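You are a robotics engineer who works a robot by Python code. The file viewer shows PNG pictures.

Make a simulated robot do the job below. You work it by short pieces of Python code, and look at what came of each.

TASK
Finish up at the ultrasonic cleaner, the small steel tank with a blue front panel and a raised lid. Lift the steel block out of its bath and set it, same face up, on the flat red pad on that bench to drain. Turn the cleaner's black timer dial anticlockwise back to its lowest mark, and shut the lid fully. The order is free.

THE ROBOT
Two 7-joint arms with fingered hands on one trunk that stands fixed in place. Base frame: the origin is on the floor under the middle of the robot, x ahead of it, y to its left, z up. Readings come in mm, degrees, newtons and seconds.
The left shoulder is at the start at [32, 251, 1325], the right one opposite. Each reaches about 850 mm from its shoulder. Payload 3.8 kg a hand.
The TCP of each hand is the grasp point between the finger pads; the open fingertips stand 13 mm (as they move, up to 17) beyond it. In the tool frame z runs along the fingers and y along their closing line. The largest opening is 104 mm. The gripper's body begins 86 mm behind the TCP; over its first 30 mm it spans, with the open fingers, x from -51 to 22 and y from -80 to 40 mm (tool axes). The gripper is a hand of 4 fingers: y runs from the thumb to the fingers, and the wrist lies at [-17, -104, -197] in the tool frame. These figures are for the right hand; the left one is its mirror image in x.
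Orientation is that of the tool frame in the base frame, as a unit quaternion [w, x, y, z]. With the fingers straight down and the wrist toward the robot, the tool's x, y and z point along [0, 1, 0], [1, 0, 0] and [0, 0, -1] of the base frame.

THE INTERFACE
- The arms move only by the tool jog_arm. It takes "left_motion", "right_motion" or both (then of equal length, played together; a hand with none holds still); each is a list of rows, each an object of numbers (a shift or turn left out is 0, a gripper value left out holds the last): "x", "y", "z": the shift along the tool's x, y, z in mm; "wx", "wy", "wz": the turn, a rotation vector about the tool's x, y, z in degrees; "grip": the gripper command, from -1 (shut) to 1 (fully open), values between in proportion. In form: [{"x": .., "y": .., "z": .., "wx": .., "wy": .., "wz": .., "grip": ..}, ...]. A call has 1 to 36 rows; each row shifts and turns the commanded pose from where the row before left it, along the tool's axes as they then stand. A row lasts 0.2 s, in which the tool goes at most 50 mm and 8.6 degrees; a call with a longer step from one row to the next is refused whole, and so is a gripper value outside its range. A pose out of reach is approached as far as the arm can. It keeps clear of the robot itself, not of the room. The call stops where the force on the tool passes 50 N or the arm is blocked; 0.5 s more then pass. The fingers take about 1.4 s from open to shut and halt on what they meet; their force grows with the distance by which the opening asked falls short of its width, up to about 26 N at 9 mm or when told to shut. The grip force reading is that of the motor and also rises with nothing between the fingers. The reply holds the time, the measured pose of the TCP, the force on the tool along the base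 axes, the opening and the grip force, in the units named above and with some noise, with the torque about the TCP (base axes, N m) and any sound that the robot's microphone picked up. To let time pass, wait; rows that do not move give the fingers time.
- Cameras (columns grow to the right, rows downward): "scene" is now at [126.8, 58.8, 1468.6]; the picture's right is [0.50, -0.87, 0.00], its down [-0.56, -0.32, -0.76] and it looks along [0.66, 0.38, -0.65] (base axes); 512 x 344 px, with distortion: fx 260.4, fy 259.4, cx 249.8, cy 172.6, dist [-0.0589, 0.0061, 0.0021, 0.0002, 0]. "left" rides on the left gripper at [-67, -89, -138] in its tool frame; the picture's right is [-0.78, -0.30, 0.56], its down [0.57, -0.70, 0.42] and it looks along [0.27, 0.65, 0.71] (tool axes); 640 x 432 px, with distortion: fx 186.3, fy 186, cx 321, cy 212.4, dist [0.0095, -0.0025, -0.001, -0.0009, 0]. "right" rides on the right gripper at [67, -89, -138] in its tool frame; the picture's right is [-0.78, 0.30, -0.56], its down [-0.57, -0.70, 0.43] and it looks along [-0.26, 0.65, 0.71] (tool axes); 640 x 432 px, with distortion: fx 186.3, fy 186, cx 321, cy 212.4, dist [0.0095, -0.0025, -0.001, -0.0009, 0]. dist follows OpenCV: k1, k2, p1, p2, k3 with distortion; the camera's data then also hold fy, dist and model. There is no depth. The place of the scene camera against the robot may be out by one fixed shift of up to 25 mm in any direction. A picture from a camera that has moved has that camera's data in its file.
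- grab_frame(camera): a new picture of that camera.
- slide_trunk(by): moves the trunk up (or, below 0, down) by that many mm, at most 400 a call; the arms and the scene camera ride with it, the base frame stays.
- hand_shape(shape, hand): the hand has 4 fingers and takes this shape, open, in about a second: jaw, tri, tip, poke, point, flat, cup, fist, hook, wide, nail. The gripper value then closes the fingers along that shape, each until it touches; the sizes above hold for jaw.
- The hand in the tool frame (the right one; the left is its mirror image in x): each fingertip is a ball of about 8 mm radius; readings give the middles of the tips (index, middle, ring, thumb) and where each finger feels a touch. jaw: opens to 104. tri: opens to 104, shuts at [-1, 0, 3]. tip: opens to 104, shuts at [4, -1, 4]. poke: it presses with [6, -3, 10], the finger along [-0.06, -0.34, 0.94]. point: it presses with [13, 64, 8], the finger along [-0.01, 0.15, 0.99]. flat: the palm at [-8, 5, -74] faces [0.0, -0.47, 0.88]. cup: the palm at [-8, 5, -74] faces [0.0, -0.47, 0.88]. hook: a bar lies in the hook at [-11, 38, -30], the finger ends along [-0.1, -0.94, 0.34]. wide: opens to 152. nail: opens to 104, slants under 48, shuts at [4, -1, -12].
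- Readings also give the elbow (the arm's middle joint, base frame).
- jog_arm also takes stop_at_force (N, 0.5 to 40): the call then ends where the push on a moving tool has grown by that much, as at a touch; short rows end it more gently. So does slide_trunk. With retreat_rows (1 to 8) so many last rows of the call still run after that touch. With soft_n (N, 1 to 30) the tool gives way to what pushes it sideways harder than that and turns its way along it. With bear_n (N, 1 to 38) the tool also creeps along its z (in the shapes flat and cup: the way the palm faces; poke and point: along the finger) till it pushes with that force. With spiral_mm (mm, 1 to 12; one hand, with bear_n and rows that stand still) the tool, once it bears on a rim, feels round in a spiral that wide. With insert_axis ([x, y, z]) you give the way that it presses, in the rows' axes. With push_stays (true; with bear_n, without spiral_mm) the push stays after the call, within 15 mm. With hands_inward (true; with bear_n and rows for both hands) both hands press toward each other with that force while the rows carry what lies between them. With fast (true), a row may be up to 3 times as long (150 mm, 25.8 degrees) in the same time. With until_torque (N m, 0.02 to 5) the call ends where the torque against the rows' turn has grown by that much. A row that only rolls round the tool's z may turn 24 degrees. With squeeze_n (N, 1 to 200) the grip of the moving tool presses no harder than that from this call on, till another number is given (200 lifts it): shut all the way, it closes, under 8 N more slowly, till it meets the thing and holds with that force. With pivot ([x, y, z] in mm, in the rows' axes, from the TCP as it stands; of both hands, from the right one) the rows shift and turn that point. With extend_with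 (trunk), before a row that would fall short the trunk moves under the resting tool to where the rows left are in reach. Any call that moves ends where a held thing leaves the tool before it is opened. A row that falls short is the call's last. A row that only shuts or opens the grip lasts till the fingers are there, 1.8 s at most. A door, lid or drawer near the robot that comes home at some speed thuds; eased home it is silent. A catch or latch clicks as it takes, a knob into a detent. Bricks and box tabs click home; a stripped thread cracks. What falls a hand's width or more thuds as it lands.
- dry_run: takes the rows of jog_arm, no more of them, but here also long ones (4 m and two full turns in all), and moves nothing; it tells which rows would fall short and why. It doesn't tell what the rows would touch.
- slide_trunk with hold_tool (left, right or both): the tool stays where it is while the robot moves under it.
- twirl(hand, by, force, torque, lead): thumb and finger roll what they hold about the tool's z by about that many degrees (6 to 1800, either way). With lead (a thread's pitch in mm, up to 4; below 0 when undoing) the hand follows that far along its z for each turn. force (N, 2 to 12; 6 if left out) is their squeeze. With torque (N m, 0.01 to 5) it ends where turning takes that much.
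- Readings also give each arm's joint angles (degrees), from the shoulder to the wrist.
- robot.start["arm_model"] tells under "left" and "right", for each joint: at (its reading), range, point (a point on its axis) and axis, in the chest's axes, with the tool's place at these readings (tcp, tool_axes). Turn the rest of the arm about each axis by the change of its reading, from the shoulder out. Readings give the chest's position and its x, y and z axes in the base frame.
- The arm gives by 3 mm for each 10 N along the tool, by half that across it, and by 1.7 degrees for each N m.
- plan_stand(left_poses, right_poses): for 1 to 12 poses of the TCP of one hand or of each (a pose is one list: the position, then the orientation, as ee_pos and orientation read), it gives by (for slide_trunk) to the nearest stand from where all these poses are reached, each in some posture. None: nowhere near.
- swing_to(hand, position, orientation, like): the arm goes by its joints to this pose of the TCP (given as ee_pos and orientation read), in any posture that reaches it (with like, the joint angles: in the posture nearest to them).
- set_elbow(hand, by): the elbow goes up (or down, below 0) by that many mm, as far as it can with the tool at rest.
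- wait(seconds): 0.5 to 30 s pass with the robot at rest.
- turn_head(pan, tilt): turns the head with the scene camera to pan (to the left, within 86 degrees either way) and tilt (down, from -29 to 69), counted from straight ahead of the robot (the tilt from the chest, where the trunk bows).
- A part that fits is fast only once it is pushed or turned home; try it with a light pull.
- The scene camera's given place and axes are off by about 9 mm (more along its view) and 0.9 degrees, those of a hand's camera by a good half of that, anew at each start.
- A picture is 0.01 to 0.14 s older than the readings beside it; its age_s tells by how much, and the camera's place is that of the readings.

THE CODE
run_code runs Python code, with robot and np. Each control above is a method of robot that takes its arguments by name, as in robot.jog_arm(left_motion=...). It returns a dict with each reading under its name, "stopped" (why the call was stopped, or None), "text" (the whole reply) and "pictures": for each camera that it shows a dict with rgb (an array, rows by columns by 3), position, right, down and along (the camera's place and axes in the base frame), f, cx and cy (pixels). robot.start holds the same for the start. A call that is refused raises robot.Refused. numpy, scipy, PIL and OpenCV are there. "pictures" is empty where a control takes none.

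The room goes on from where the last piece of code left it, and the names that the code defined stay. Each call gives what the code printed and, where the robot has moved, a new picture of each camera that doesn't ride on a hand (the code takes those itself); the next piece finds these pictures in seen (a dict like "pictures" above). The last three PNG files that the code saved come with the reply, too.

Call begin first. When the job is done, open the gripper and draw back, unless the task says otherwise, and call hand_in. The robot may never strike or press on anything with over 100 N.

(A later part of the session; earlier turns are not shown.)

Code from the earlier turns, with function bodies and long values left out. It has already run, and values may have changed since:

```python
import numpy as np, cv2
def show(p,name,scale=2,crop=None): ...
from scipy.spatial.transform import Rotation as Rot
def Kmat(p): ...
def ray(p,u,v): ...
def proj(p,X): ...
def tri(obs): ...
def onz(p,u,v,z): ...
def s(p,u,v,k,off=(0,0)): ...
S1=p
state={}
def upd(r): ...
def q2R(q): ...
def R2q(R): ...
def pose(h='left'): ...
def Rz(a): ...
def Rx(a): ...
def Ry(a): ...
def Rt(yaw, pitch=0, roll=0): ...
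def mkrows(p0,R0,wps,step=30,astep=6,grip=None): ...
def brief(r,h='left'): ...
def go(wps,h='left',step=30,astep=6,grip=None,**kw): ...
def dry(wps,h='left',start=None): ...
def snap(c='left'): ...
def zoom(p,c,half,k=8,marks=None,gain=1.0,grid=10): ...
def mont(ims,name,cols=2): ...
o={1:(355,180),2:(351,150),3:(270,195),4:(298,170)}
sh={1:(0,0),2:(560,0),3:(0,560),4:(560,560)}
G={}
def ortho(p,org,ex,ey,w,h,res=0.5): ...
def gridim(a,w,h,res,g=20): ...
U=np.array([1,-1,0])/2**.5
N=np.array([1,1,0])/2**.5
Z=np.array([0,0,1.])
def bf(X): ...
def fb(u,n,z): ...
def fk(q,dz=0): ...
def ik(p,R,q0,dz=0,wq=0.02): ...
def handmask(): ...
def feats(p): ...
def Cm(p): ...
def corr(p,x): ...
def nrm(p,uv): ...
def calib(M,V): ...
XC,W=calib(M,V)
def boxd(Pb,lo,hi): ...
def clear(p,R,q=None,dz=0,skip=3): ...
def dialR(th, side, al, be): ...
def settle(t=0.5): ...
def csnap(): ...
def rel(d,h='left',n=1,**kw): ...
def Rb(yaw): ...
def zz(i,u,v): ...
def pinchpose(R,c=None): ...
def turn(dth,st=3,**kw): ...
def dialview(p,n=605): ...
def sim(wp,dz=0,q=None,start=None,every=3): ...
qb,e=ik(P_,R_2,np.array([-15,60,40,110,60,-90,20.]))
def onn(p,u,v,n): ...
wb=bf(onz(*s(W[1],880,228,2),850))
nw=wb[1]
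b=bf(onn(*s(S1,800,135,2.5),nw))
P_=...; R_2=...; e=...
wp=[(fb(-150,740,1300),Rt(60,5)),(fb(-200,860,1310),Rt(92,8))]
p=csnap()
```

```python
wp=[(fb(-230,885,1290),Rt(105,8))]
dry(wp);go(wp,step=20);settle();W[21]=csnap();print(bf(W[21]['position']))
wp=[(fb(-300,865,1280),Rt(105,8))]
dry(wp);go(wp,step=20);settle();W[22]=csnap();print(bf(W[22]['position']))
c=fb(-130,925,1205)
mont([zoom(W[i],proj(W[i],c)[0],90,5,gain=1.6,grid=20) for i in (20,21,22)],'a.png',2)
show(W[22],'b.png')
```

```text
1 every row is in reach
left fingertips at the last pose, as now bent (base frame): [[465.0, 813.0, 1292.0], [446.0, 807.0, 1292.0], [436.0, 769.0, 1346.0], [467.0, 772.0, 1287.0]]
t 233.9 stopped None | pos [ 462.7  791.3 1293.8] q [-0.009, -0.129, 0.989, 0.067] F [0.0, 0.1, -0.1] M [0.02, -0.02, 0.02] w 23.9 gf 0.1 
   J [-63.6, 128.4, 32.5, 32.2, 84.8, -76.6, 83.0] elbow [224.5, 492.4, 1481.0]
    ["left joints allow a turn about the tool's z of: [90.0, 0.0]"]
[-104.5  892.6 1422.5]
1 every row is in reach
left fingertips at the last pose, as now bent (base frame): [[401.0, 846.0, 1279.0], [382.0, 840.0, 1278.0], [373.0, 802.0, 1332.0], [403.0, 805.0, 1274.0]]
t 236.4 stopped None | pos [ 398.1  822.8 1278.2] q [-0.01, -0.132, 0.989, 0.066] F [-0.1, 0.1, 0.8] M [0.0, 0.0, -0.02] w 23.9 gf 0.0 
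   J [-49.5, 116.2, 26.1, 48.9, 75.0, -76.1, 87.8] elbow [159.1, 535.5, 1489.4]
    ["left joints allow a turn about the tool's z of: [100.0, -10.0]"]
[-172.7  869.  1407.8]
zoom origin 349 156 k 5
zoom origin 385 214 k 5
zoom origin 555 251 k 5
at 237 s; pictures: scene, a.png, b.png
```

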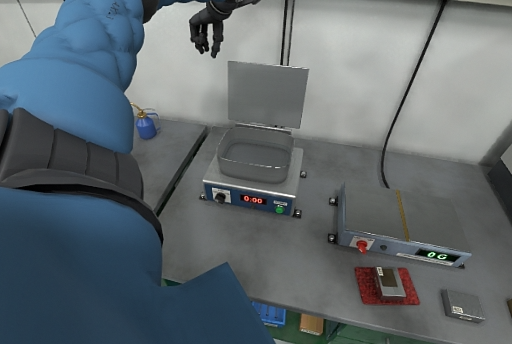

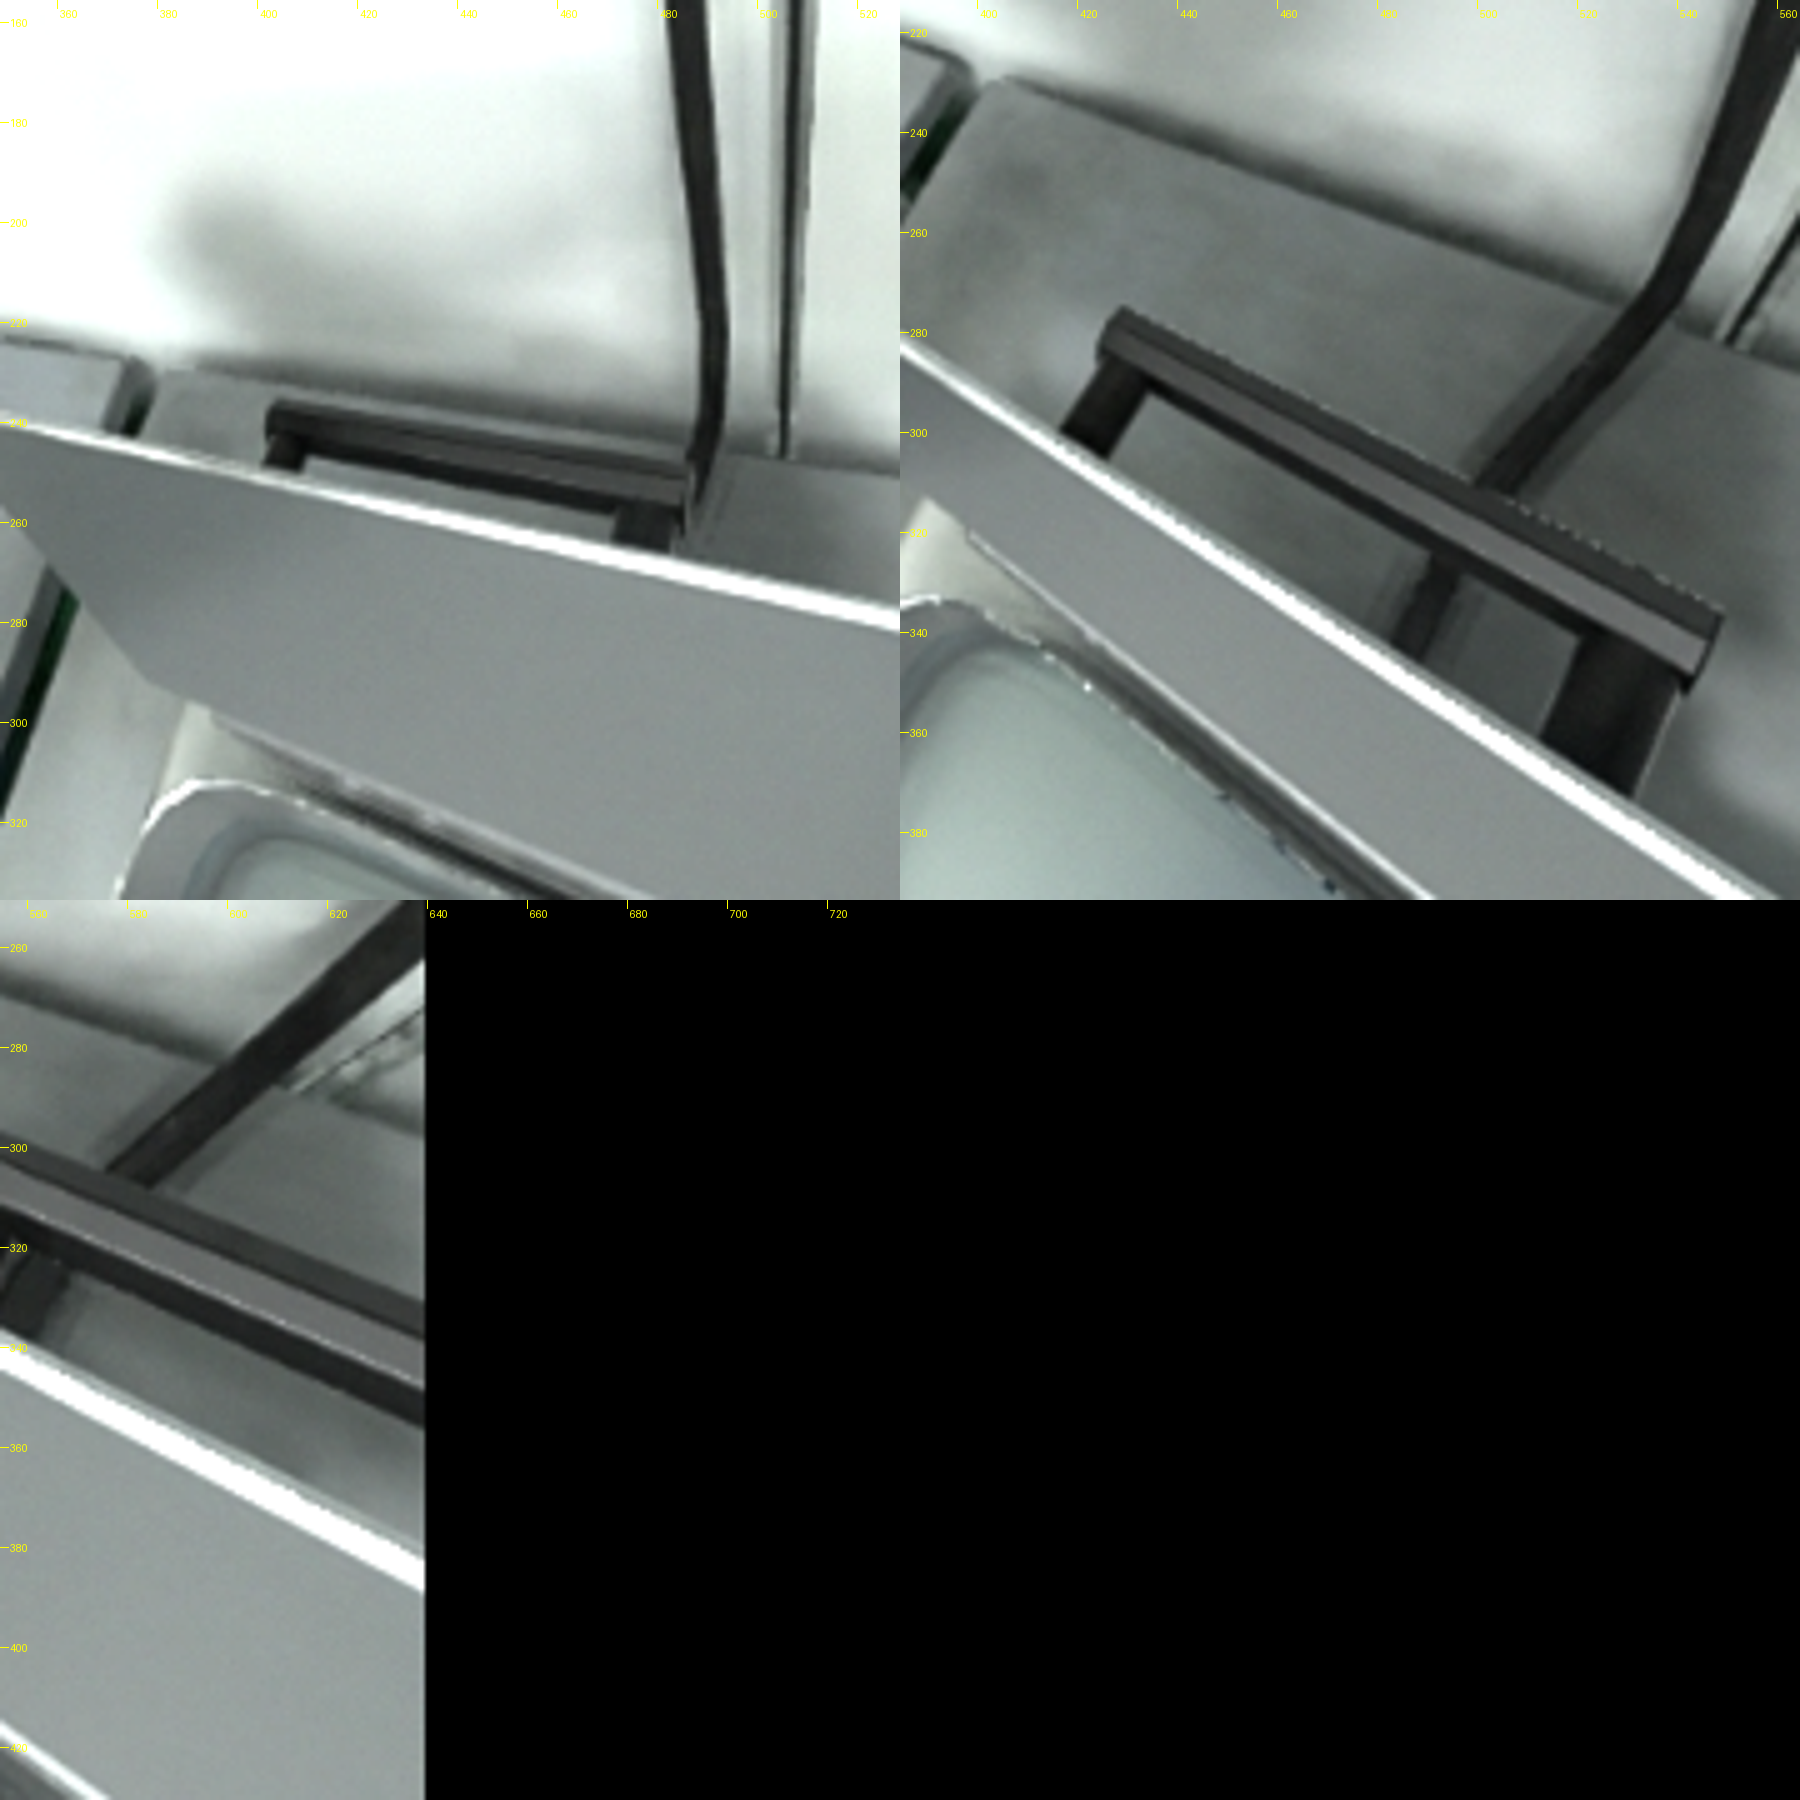

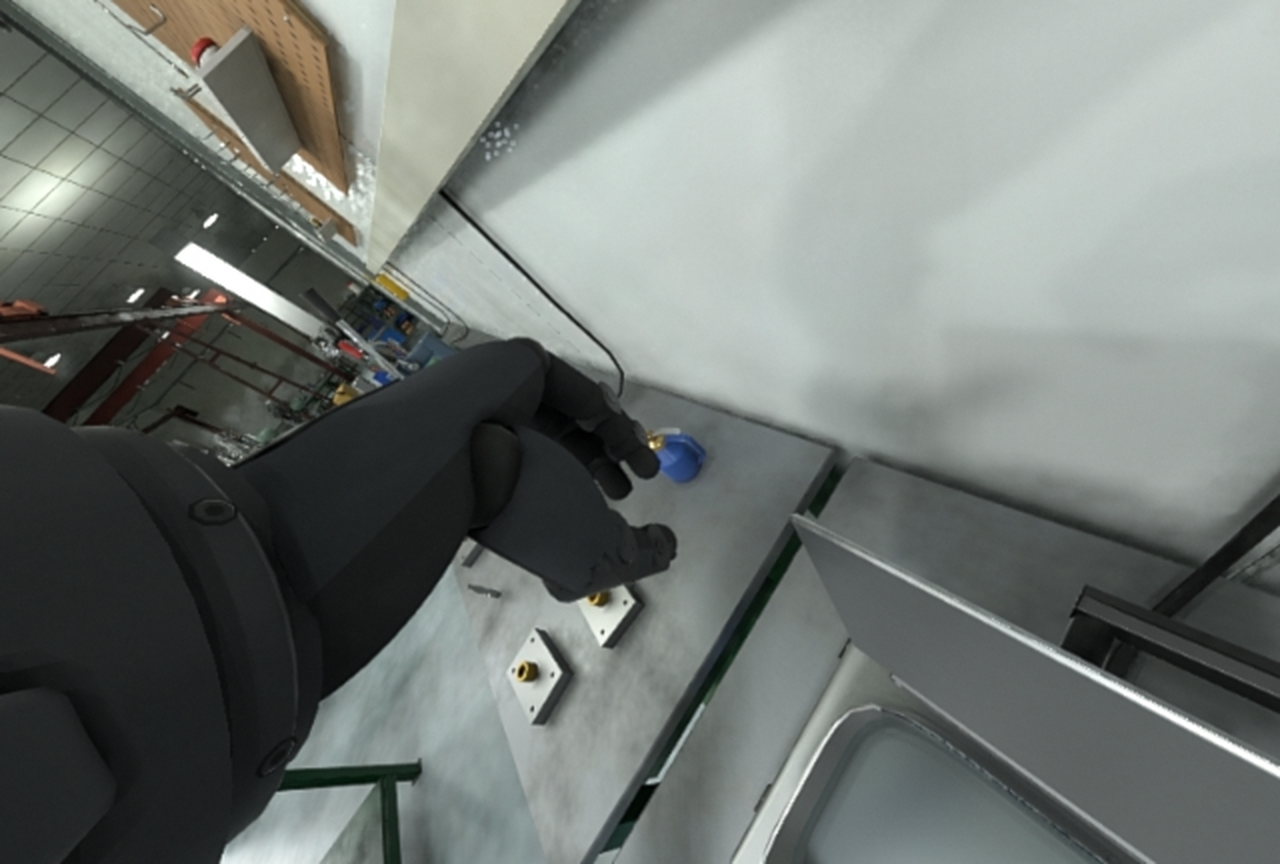

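```python
o.update({20:(349,156),21:(385,214)});sh.update({20:(0,0),21:(900,0)})
def z5(i,u,v): return s(W[i],u-sh[i][0],v-sh[i][1],5,o[i])
for k,obs in {'hL_back':[z5(20,274,402),z5(21,1121,306),s(W[22],1086,586,2)],'hR_back':[z5(20,692,462),z5(21,1724,612)],'hR_front':[z5(20,686,534),z5(21,1687,694)],'hL_front':[z5(20,268,436),z5(21,1096,356),s(W[22],1071,613,2)],
   'lidTL':[s(W[20],667,473,2),s(W[22],792,517,2)]}.items():
    X,e=tri(obs);G[k]=X;print(k,bf(X),e)
a=[zoom(W[i],proj(W[i],fb(-130,865,1040))[0],30,10,gain=1.5) for i in (7,6,4,3)]
mont(a,'a.png')
show(W[21],'b.png')
```

```text
hL_back [-169.4  928.5 1209.7] [0.3 0.6 0.8]
hR_back [ -90.1  928.5 1212.9] [0.2 0.2]
hR_front [ -89.9  917.4 1203.8] [0. 0.]
hL_front [-169.3  918.2 1208.8] [1.5 0.3 1.2]
lidTL [-253.9  898.1 1238.8] [1. 1.]
zoom origin 309 44 k 10
zoom origin 309 51 k 10
zoom origin 284 124 k 10
zoom origin 254 157 k 10
at 237 s; pictures: a.png, b.png
```

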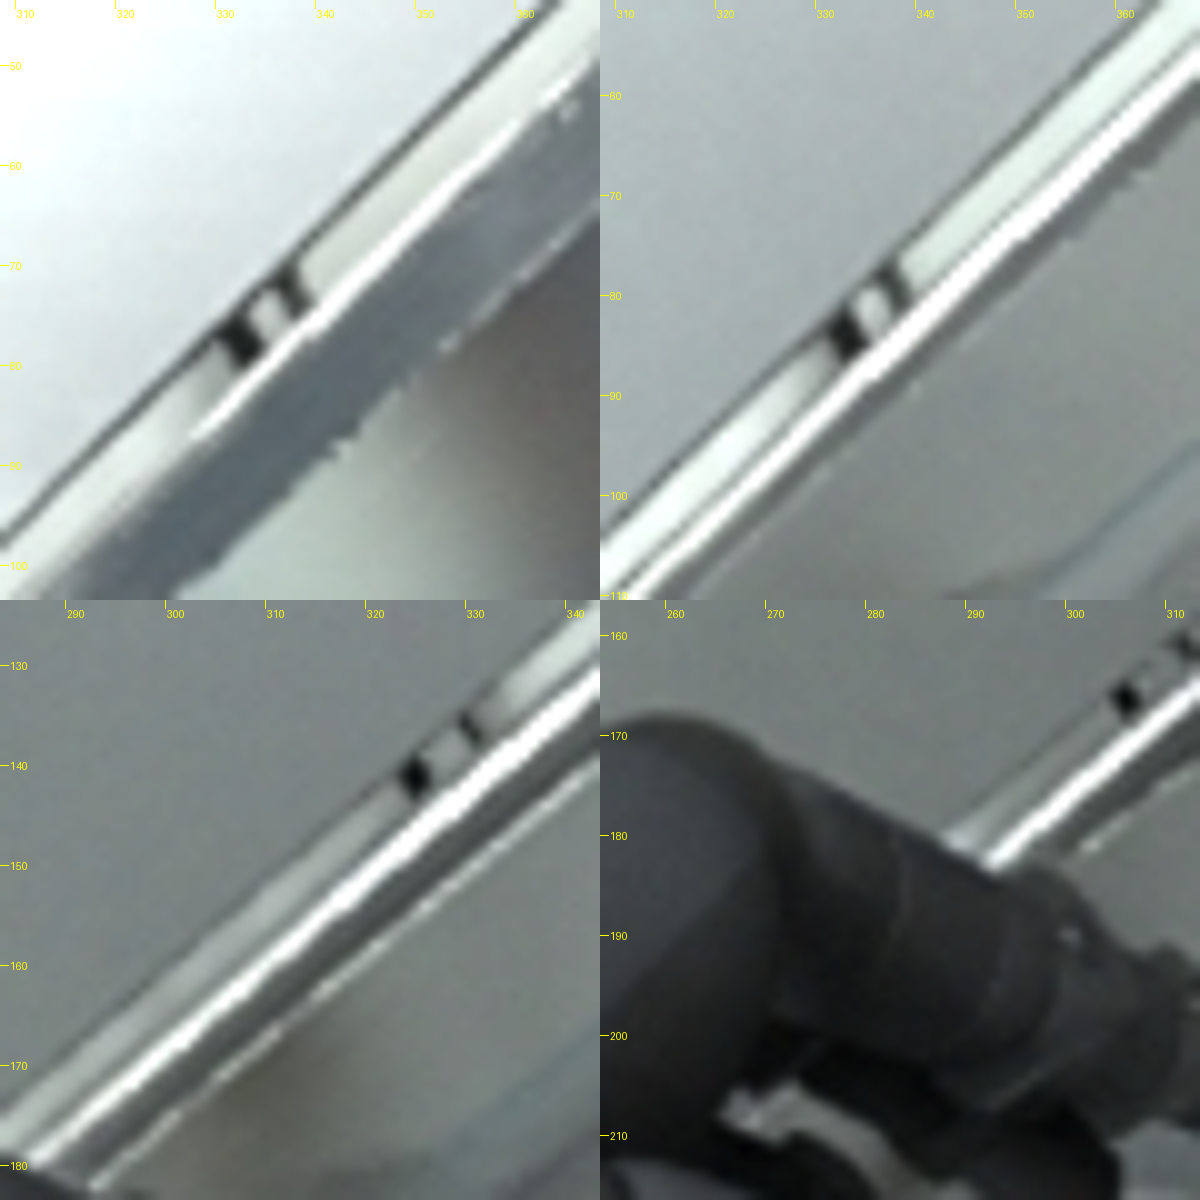

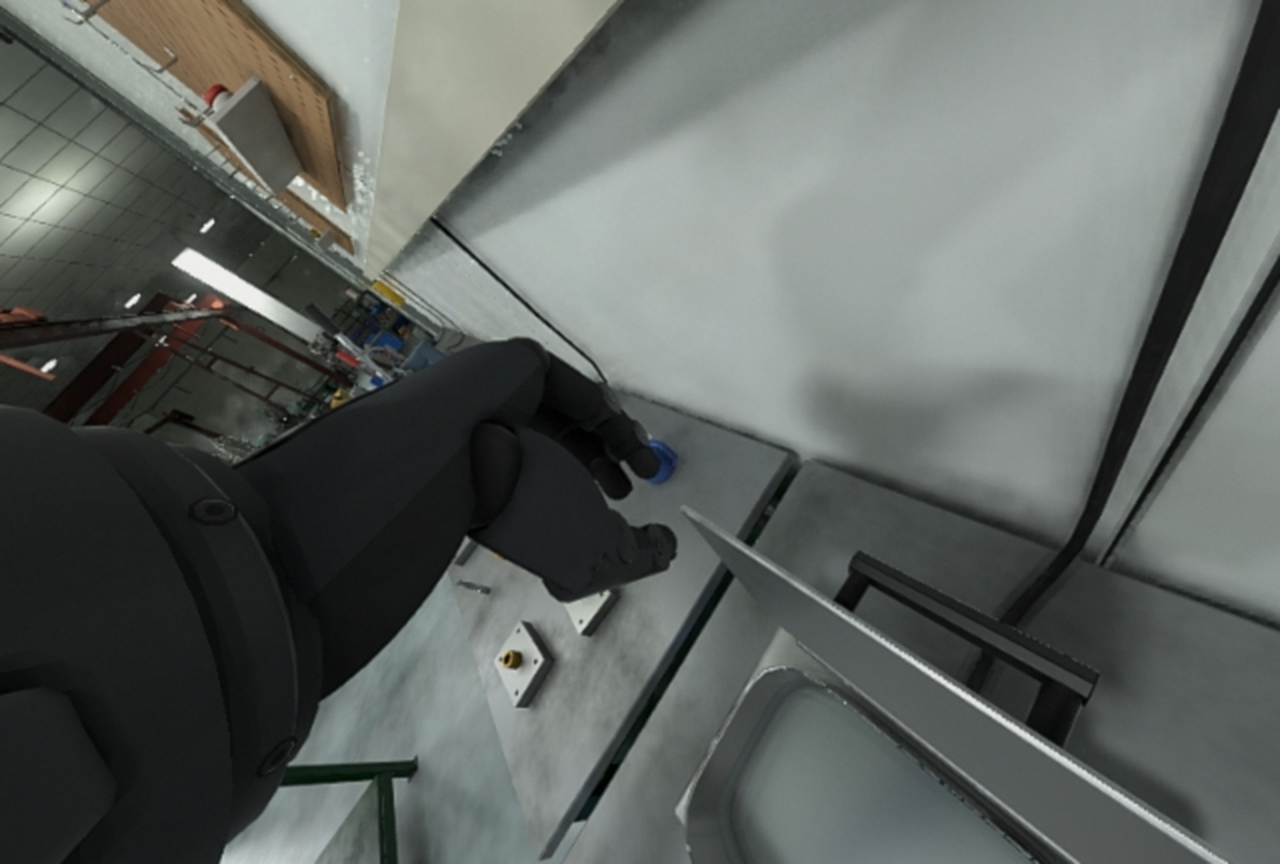

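```python
HG=fb(0,862.5,1037.5)
def lal(f): return -N*np.cos(np.radians(f))+Z*np.sin(np.radians(f))
def lno(f): return N*np.sin(np.radians(f))+Z*np.cos(np.radians(f))
def lidpose(f,rel_,u=-240,r=195,psi=0,off=1.5):
    R=Rot.from_rotvec(lno(f)*np.radians(psi)).as_matrix()@Rt(45,90-f+rel_)
    c=HG+u*U+r*lal(f)+off*lno(f)
    return c-R@np.array([-4,-1,4]),R
def relf(f): return -10+20*f/100
wp=[(fb(-260,800,1300),Rt(60,10)),(fb(-240,760,1290),Rt(45,10))]
dry(wp);go(wp,step=25)
r=upd(robot.hand_shape(shape='tip',hand='left'));brief(r)
settle()
for psi in (0,20,-20):
    print('psi',psi)
    wp=[lidpose(100,10,r=250,psi=psi)]+[lidpose(f,relf(f),psi=psi) for f in range(100,-1,-10)]
    dry(wp)
```

```text
3 every row is in reach
left fingertips at the last pose, as now bent (base frame): [[389.0, 716.0, 1291.0], [374.0, 729.0, 1291.0], [335.0, 717.0, 1343.0], [355.0, 694.0, 1285.0]]
t 240.2 stopped None | pos [ 368.3  708.8 1290.3] q [0.035, 0.381, 0.92, 0.083] F [0.6, 0.4, 0.0] M [0.02, 0.01, 0.02] w 23.9 gf 0.0 
   J [-9.1, 64.4, 48.0, 101.5, 41.7, -87.0, 26.8] elbow [22.5, 551.8, 1292.3]
    ["left joints allow a turn about the tool's z of: [120.0, -50.0]"]
t 241.1 stopped None | pos [ 368.1  707.9 1289.7] q [0.035, 0.381, 0.92, 0.083] F [0.5, 0.1, 0.1] M [0.0, 0.01, 0.02] w 95.5 gf 0.0 
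   J [-9.1, 64.5, 47.9, 101.4, 41.7, -87.0, 26.9] elbow [22.5, 551.8, 1292.3]
psi 0
13 every row is in reach
left fingertips at the last pose, as now bent (base frame): [[315.0, 643.0, 1097.0], [256.0, 617.0, 1047.0], [237.0, 624.0, 1045.0], [290.0, 635.0, 983.0]]
psi 20
13 every row is in reach
left fingertips at the last pose, as now bent (base frame): [[314.0, 647.0, 1097.0], [268.0, 603.0, 1047.0], [247.0, 603.0, 1045.0], [293.0, 631.0, 983.0]]
psi -20
13 left hand would fall short: row 2 (row 2: joint 1 at its end (1 is at the shoulder); short by 4.0 mm and 1.0 degrees; another posture of the arm reaches the last pose; with extend_with the robot looks for a place from which the rows are in reach)
left fingertips at the last pose, as now bent (base frame): [[314.0, 639.0, 1097.0], [251.0, 634.0, 1047.0], [235.0, 648.0, 1045.0], [288.0, 640.0, 983.0]]
at 242 s; pictures: scene
```

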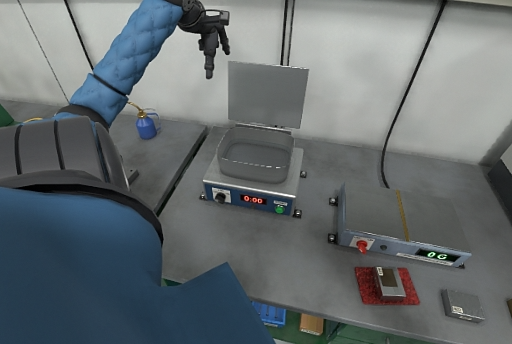

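```python
r=upd(robot.jog_arm(left_motion=[dict(grip=-0.35)]));print(r['left_fingertips'],r['left_width'])
go([lidpose(100,10,r=250)],step=20,stop_at_force=4)
settle()
go([lidpose(100,10,r=228)],step=5,stop_at_force=3)
brief(settle());print(bf(pose()[0]-lidpose(100,10,r=228)[0]))
p=csnap();W[23]=p
mk=[G['lidTL'],G['lidTR'],HG-240*U+195*lal(100)]
zoom(p,(340,260),80,6,marks=mk,gain=1.4,grid=20).save('a.png')
print(np.array([bf(pose()[0]+pose()[1]@np.array(t)) for t in state['left_fingertips']]))
```

```text
[[-8.7, 21.9, 3.6], [10.9, -4.1, -46.3], [30.3, -6.3, -54.1], [0.3, -25.9, 3.0]] 32.7
t 249.8 stopped None | pos [ 471.8  818.2 1288.7] q [0.0, 0.384, 0.923, 0.0] F [0.1, -0.1, 0.1] M [0.04, -0.01, -0.02] w 33.6 gf 0.0 
   J [-66.6, 120.7, 37.4, 16.8, 126.0, -55.0, -3.0] elbow [199.4, 516.5, 1460.8]
    ["left joints allow a turn about the tool's z of: [0.0, -30.0]"]
t 251.8 stopped None | pos [ 466.7  808.9 1265.6] q [-0.001, 0.383, 0.924, 0.0] F [0.6, -0.2, 0.2] M [-0.02, 0.01, 0.01] w 33.6 gf 0.1 
   J [-56.0, 114.8, 30.3, 34.5, 116.5, -48.8, 7.7] elbow [162.2, 537.7, 1473.2]
    ["left joints allow a turn about the tool's z of: [10.0, -40.0]"]
t 252.4 stopped None | pos [ 466.6  809.3 1265.2] q [-0.002, 0.383, 0.924, 0.001] F [1.0, 0.4, 0.1] M [-0.03, -0.02, -0.03] w 33.6 gf 0.0 
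   J [-56.2, 114.8, 30.4, 34.3, 116.6, -48.8, 7.5] elbow [162.2, 537.7, 1473.2]
[ 1.7 -2.4 -0.6]
zoom origin 260 180 k 6
[[-233.3  926.1 1260.7]
 [-253.   898.1 1311.5]
 [-272.4  895.9 1319.4]
 [-242.7  876.3 1262.2]]
at 252 s; pictures: scene, a.png
```

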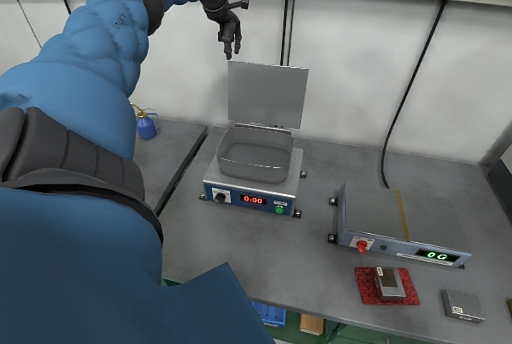

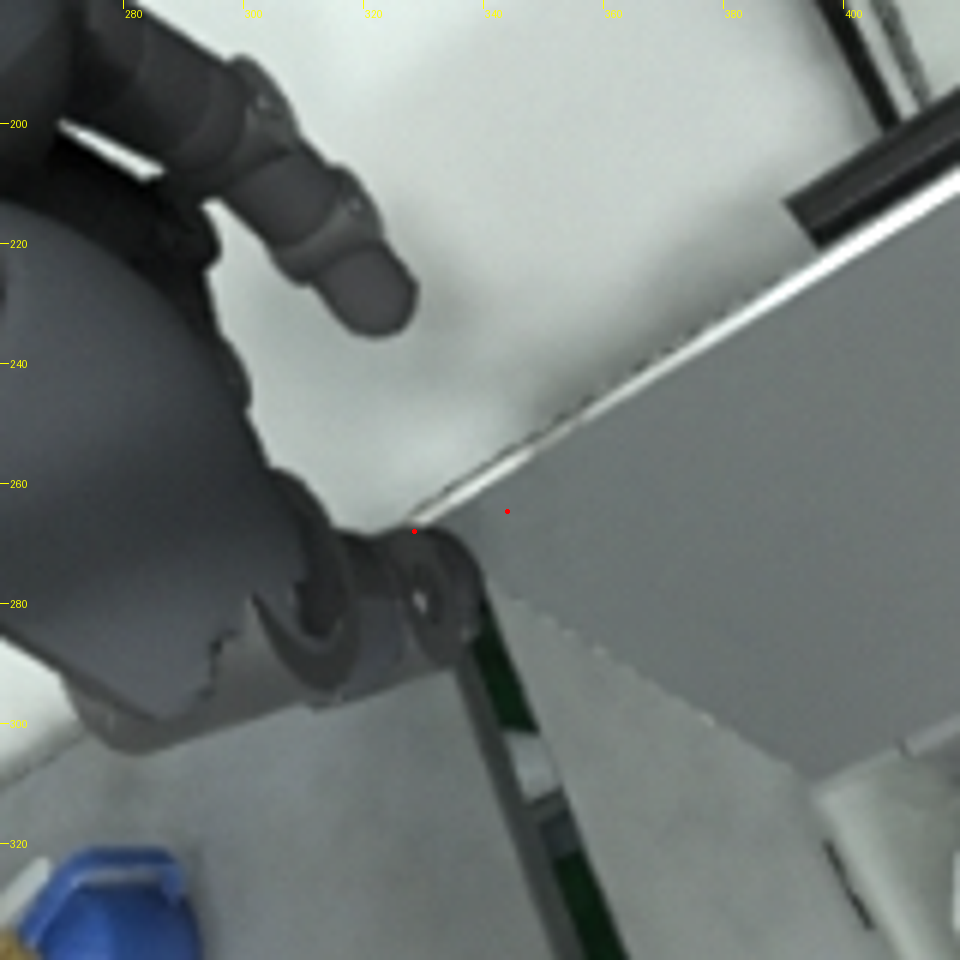

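```python
T,R=lidpose(100,10,r=195,u=-240)
r=go([(T,R)],step=4,stop_at_force=3)
brief(settle());print(bf(pose()[0]-T))
dry([lidpose(f,relf(f)) for f in range(95,-1,-5)])
p=csnap();zoom(p,(340,260),80,6,marks=mk,gain=1.4,grid=20).save('a.png')
```

```text
t 255.2 stopped None | pos [ 460.6  807.9 1233.1] q [0.001, 0.382, 0.924, -0.001] F [0.3, 0.0, 0.3] M [0.0, 0.02, 0.03] w 33.6 gf 0.0 
   J [-54.7, 113.3, 23.6, 39.5, 118.9, -43.4, 10.0] elbow [148.8, 543.2, 1466.3]
    ["left joints allow a turn about the tool's z of: [10.0, -40.0]"]
t 255.7 stopped None | pos [ 460.5  808.1 1232.9] q [0.001, 0.382, 0.924, -0.001] F [-0.4, 0.1, 0.4] M [0.02, 0.0, -0.02] w 33.6 gf 0.1 
   J [-54.7, 113.4, 23.6, 39.4, 119.0, -43.4, 10.0] elbow [152.4, 539.3, 1467.2]
[-1.8 -1.8 -0.4]
20 every row is in reach
left fingertips at the last pose, as now bent (base frame): [[310.0, 640.0, 1065.0], [258.0, 616.0, 1046.0], [238.0, 624.0, 1044.0], [297.0, 640.0, 1016.0]]
zoom origin 260 180 k 6
at 256 s; pictures: scene, a.png
```

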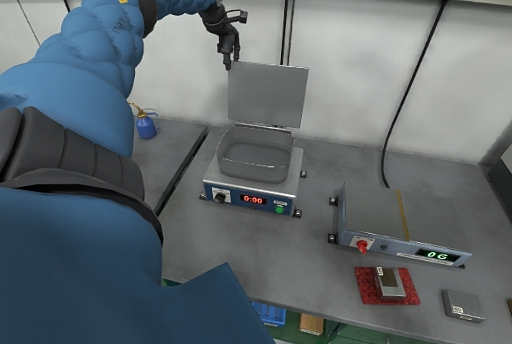

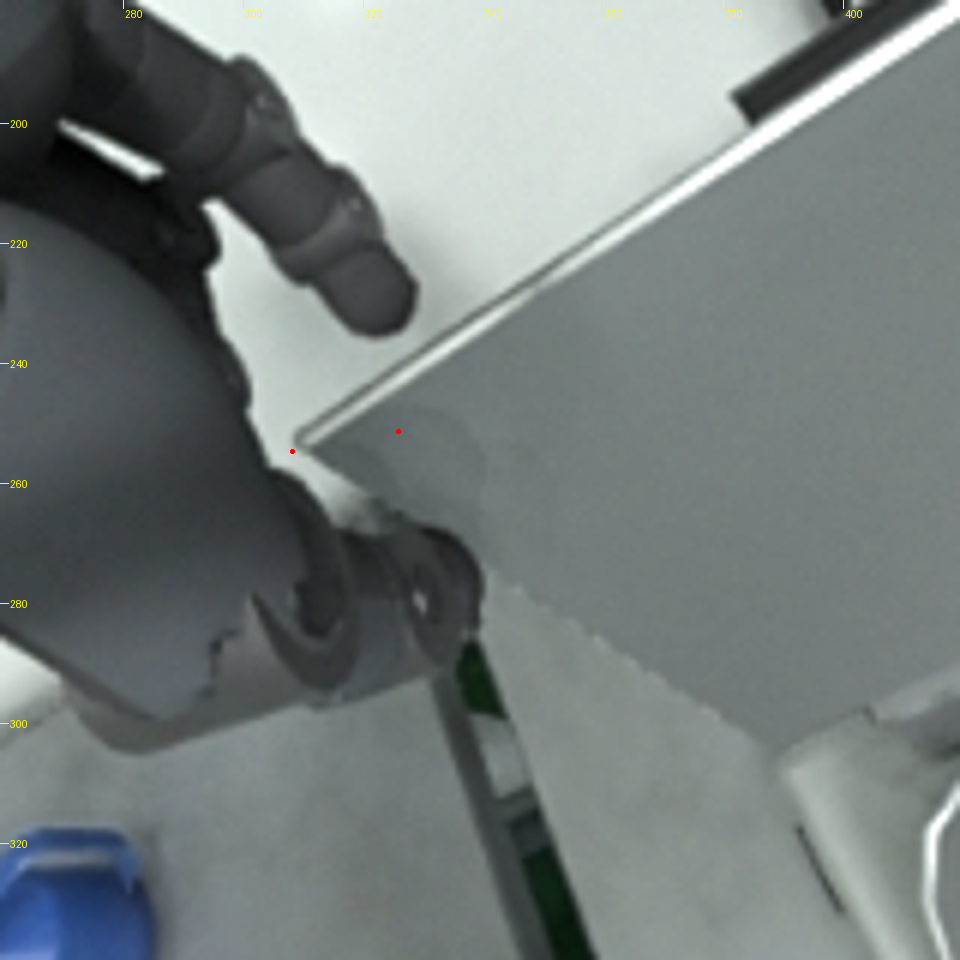

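```python
rel(fb(2,0,0))
r=upd(robot.jog_arm(left_motion=[dict(grip=-0.75)],squeeze_n=10));brief(r)
r=upd(robot.jog_arm(left_motion=[dict(grip=-1),{},{}],squeeze_n=10));brief(r)
r=settle();brief(r)
def lidstate():
    p,R=pose();t=np.array(state['left_fingertips']);c=p+R@((t[0]+t[3])/2);d=c-HG
    f=np.degrees(np.arctan2(d@Z,-d@N));F=np.array(state['left_ft_force'])
    print('   LID angle %.1f r %.1f u %.1f | F radial %.1f normal %.1f side %.1f'%(f,np.hypot(d@Z,d@N),c@U,F@lal(f),F@lno(f),F@U),'tips',t[0],t[3])
    return f
lidstate()
p=csnap();zoom(p,(340,260),80,6,gain=1.4,grid=20).save('a.png')
```

```text
t 256.1 stopped None | pos [ 462.   808.2 1232.6] q [0.001, 0.382, 0.924, -0.001] F [-0.6, 0.2, 0.1] M [0.0, 0.01, -0.01] w 33.6 gf 0.0 
   J [-54.9, 113.6, 23.7, 39.3, 119.1, -43.5, 10.1] elbow [152.7, 540.5, 1468.1]
    ["left joints allow a turn about the tool's z of: [10.0, -40.0]"]
t 257.4 stopped None | pos [ 461.8  808.3 1232.4] q [0.001, 0.382, 0.924, -0.001] F [0.6, -0.8, -0.1] M [0.02, -0.03, -0.04] w 12.8 gf 0.0 
   J [-54.9, 113.6, 23.7, 39.3, 119.0, -43.5, 10.1] elbow [153.6, 538.7, 1469.0]
    ["left joints allow a turn about the tool's z of: [10.0, -40.0]"]
t 259.1 stopped None | pos [ 461.7  807.9 1233.2] q [0.001, 0.381, 0.925, -0.002] F [-1.7, -1.1, 0.5] M [0.01, 0.02, 0.01] w 0.4 gf 9.9 
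   J [-54.9, 113.6, 23.6, 39.4, 119.0, -43.5, 10.4] elbow [155.0, 538.4, 1466.3]
    ['left_touch: [[-7.1, 0.9, 3.1], -, -, [-0.6, -2.6, 3.7]]', "left joints allow a turn about the tool's z of: [10.0, -40.0]"]
t 259.6 stopped None | pos [ 461.7  807.9 1233.2] q [0.001, 0.381, 0.925, -0.002] F [-1.4, -0.5, 0.5] M [0.0, 0.03, 0.06] w 0.4 gf 10.6 
   J [-54.9, 113.6, 23.6, 39.4, 119.0, -43.5, 10.4] elbow [155.0, 538.4, 1466.3]
    ['left_touch: [[-7.6, 0.8, 2.9], -, -, [0.0, -3.1, 4.3]]']
   LID angle 100.0 r 195.1 u -241.4 | F radial 0.3 normal -1.4 side -0.6 tips [-7.4  6.   3.8] [ 0.6 -8.9  3.4]
zoom origin 260 180 k 6
at 260 s; pictures: scene, a.png
```

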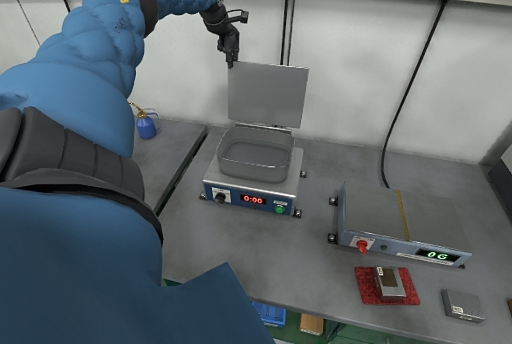

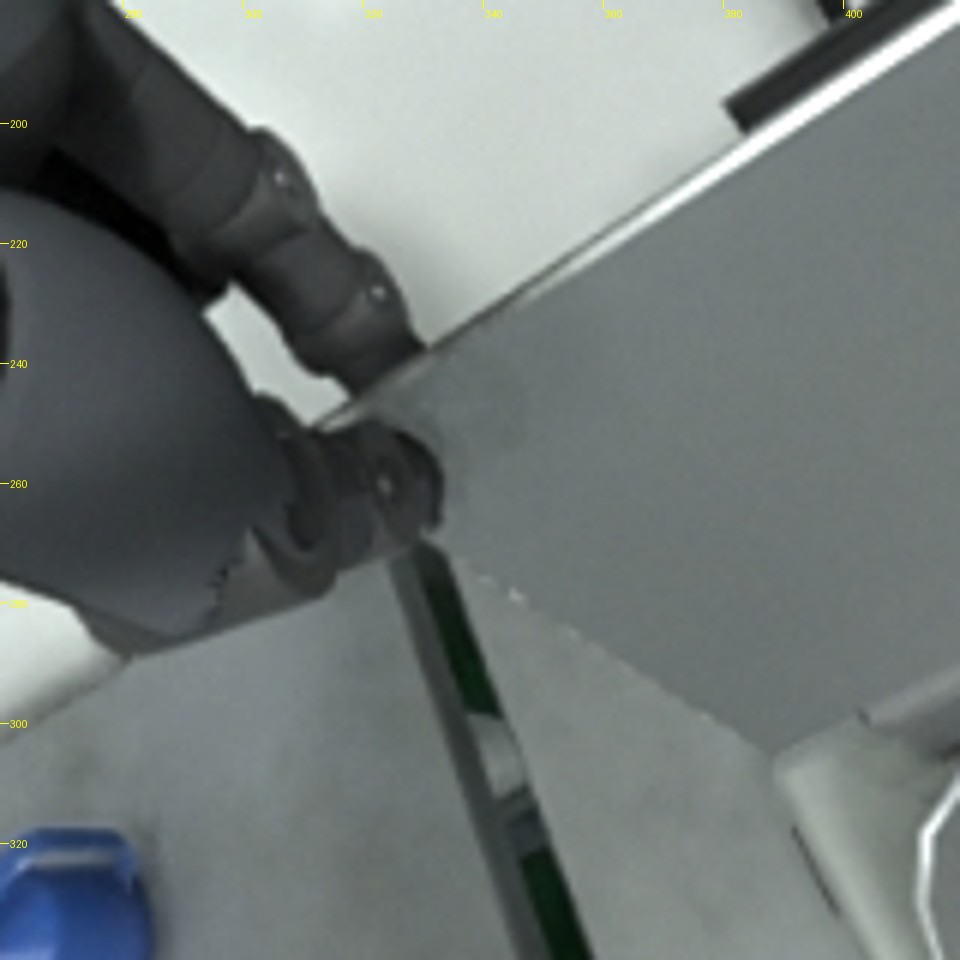

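```python
fcur=100
def arc(f1,st=2.0,**kw):
    global fcur
    n=int(np.ceil(abs(f1-fcur)/st));fs=np.linspace(fcur,f1,n+1)
    ps=[lidpose(f,relf(f)) for f in fs]
    rows=mkrows(ps[0][0],ps[0][1],ps[1:],40,8)
    r=upd(robot.jog_arm(left_motion=rows,**kw));brief(r)
    if not r['stopped']: fcur=f1
    settle();lidstate();return r
for f in (90,80):
    r=arc(f,stop_at_force=12)
    if r['stopped']: break
p=csnap();zoom(p,(340,260),80,6,gain=1.4,grid=20).save('a.png')
```

```text
t 261.4 stopped None | pos [ 437.1  783.6 1235.9] q [0.03, 0.381, 0.922, 0.063] F [0.6, 0.0, 0.0] M [-0.03, -0.01, 0.07] w 0.0 gf 9.9 
   J [-12.8, 103.6, -5.7, 69.1, 83.3, -37.3, 38.4] elbow [67.9, 566.6, 1475.7]
    ['left_touch: [[-6.4, 1.7, 4.4], -, -, [-0.7, -1.4, 3.1]]', "left joints allow a turn about the tool's z of: [50.0, -80.0]"]
   LID angle 90.2 r 194.6 u -241.5 | F radial 0.3 normal 0.8 side 0.8 tips [-6.9  7.2  4.4] [-0.1 -7.8  3.2]
t 263.8 stopped None | pos [ 413.9  758.2 1232.6] q [0.057, 0.377, 0.916, 0.126] F [0.7, 2.2, -4.3] M [0.03, -0.01, 0.09] w 1.2 gf 10.1 
   J [13.2, 109.6, -38.7, 88.6, 56.3, -29.1, 71.4] elbow [26.0, 558.4, 1508.2]
    ['left_touch: [[-6.5, 1.2, 4.1], -, -, [-0.8, -2.5, 3.1]]', "left joints allow a turn about the tool's z of: [10.0, -120.0]"]
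   LID angle 80.1 r 194.0 u -239.7 | F radial -4.7 normal 0.1 side -1.3 tips [-6.9  7.2  4.4] [-0.3 -8.9  3.4]
zoom origin 260 180 k 6
at 264 s; pictures: scene, a.png
```

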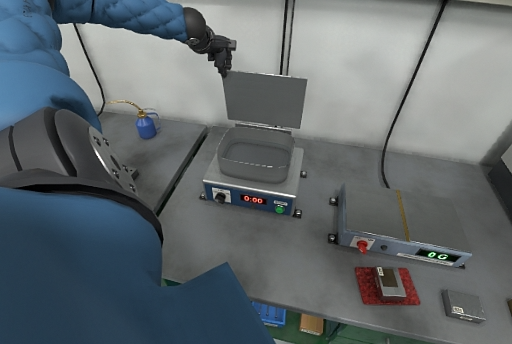

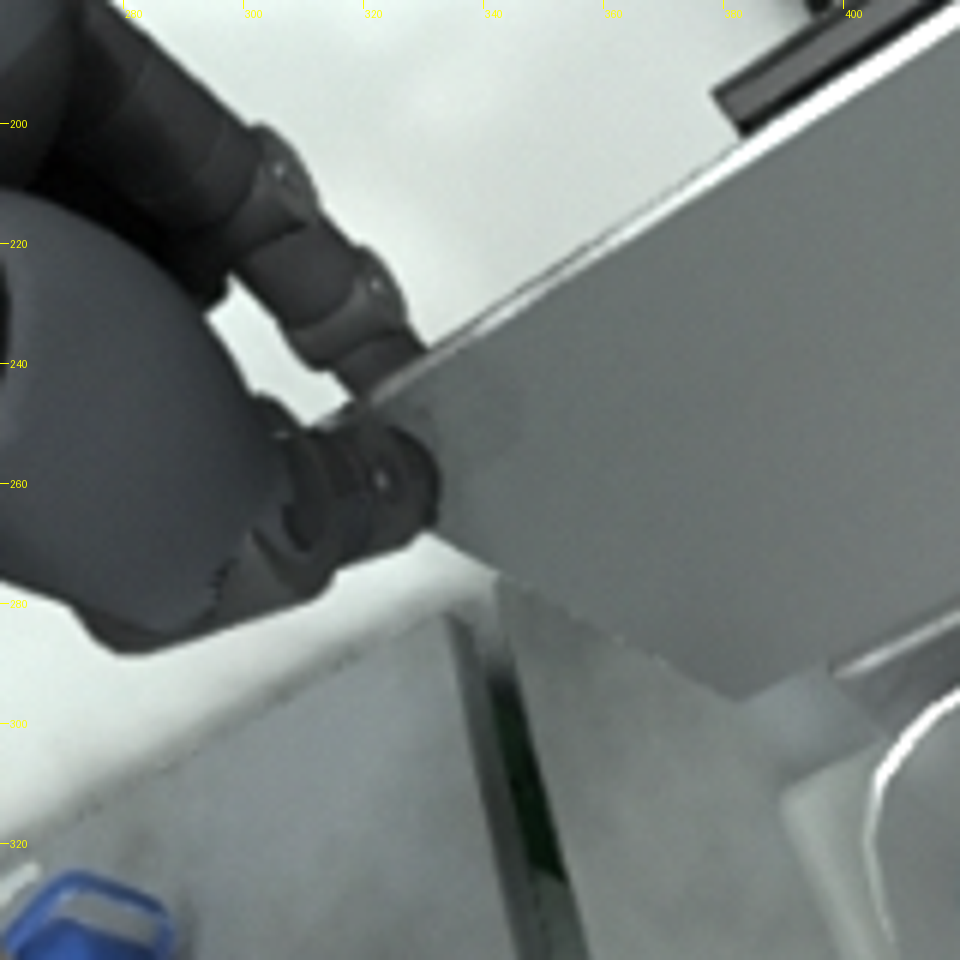

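```python
def relieve():
    F=np.array(state['left_ft_force']);fr=F@lal(fcur);fs=F@U
    d=(np.clip(0.28*fr,-2,2)*lal(fcur) if abs(fr)>2 else 0*Z)+(np.clip(0.15*fs,-1,1)*U if abs(fs)>2.5 else 0*Z)
    if np.linalg.norm(d)>0:
        t=pose()[1].T@d;upd(robot.jog_arm(left_motion=[dict(x=float(t[0]),y=float(t[1]),z=float(t[2]))]));settle();lidstate()
relieve()
d=dry([lidpose(f,relf(f)) for f in range(78,-1,-3)])
if 'every row' in d['text']:
  for f in (72,64,56):
    r=arc(f,stop_at_force=12)
    if r['stopped']: break
    relieve()
p=csnap();zoom(p,(340,260),80,6,gain=1.4,grid=20).save('a.png')
```

```text
LID angle 80.1 r 194.2 u -240.1 | F radial -4.3 normal -0.3 side -0.4 tips [-6.9  7.2  4.4] [ 0.5 -9.   2.9]
27 every row is in reach
left fingertips at the last pose, as now bent (base frame): [[305.0, 641.0, 1047.0], [249.0, 610.0, 1049.0], [230.0, 618.0, 1047.0], [297.0, 644.0, 1032.0]]
t 266.8 stopped None | pos [ 394.5  739.  1227. ] q [0.077, 0.372, 0.908, 0.177] F [0.6, 4.4, -4.9] M [0.03, 0.0, 0.06] w 1.3 gf 9.6 
   J [27.6, 111.0, -54.3, 100.1, 30.1, -32.5, 94.7] elbow [-1.2, 560.7, 1503.3]
    ['left_touch: [[-7.8, 1.2, 4.3], -, -, [0.8, -1.9, 3.8]]', "left joints allow a turn about the tool's z of: [130.0, -160.0]"]
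   LID angle 72.0 r 195.4 u -240.3 | F radial -5.6 normal 1.2 side -2.8 tips [-6.9  7.2  4.4] [ 0.5 -9.   2.9]
   LID angle 71.7 r 195.2 u -240.4 | F radial -5.4 normal 1.0 side -2.3 tips [-6.9  5.6  4.5] [ 0.5 -9.   2.9]
t 269.6 stopped None | pos [ 377.3  721.9 1216.1] q [0.096, 0.369, 0.896, 0.229] F [0.1, 3.3, -2.4] M [0.01, -0.04, 0.06] w 1.0 gf 10.2 
   J [37.8, 111.8, -67.5, 108.5, 9.0, -38.5, 111.4] elbow [-25.2, 558.7, 1491.7]
    ['left_touch: [[-6.7, 0.8, 4.2], -, -, [-0.3, -2.8, 2.8]]', "left joints allow a turn about the tool's z of: [360.0, -130.0]"]
   LID angle 64.0 r 193.9 u -239.9 | F radial -2.2 normal 0.4 side -3.8 tips [-6.9  5.6  4.5] [-0.6 -9.2  3.4]
   LID angle 64.0 r 193.8 u -240.0 | F radial -2.8 normal 1.2 side -1.8 tips [-6.9  5.6  4.5] [-0.6 -9.2  3.4]
t 272.4 stopped None | pos [ 358.1  703.4 1202.5] q [0.119, 0.361, 0.882, 0.277] F [0.4, 2.0, -1.9] M [0.03, -0.06, 0.06] w 1.0 gf 9.9 
   J [43.3, 111.9, -78.8, 115.0, -8.7, -47.3, 125.2] elbow [-37.3, 561.1, 1481.3]
    ['left_touch: [[-6.9, 0.2, 3.8], -, -, [0.3, -3.2, 3.3]]', "left joints allow a turn about the tool's z of: [310.0, -110.0]"]
   LID angle 55.3 r 195.3 u -240.4 | F radial -1.4 normal -0.8 side -2.5 tips [-6.9  5.6  4.5] [-0.6 -9.2  3.4]
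   LID angle 55.4 r 195.2 u -240.4 | F radial -1.4 normal -0.1 side -1.4 tips [-6.9  5.6  4.5] [-0.6 -9.2  3.4]
zoom origin 260 180 k 6
at 274 s; pictures: scene, a.png
```

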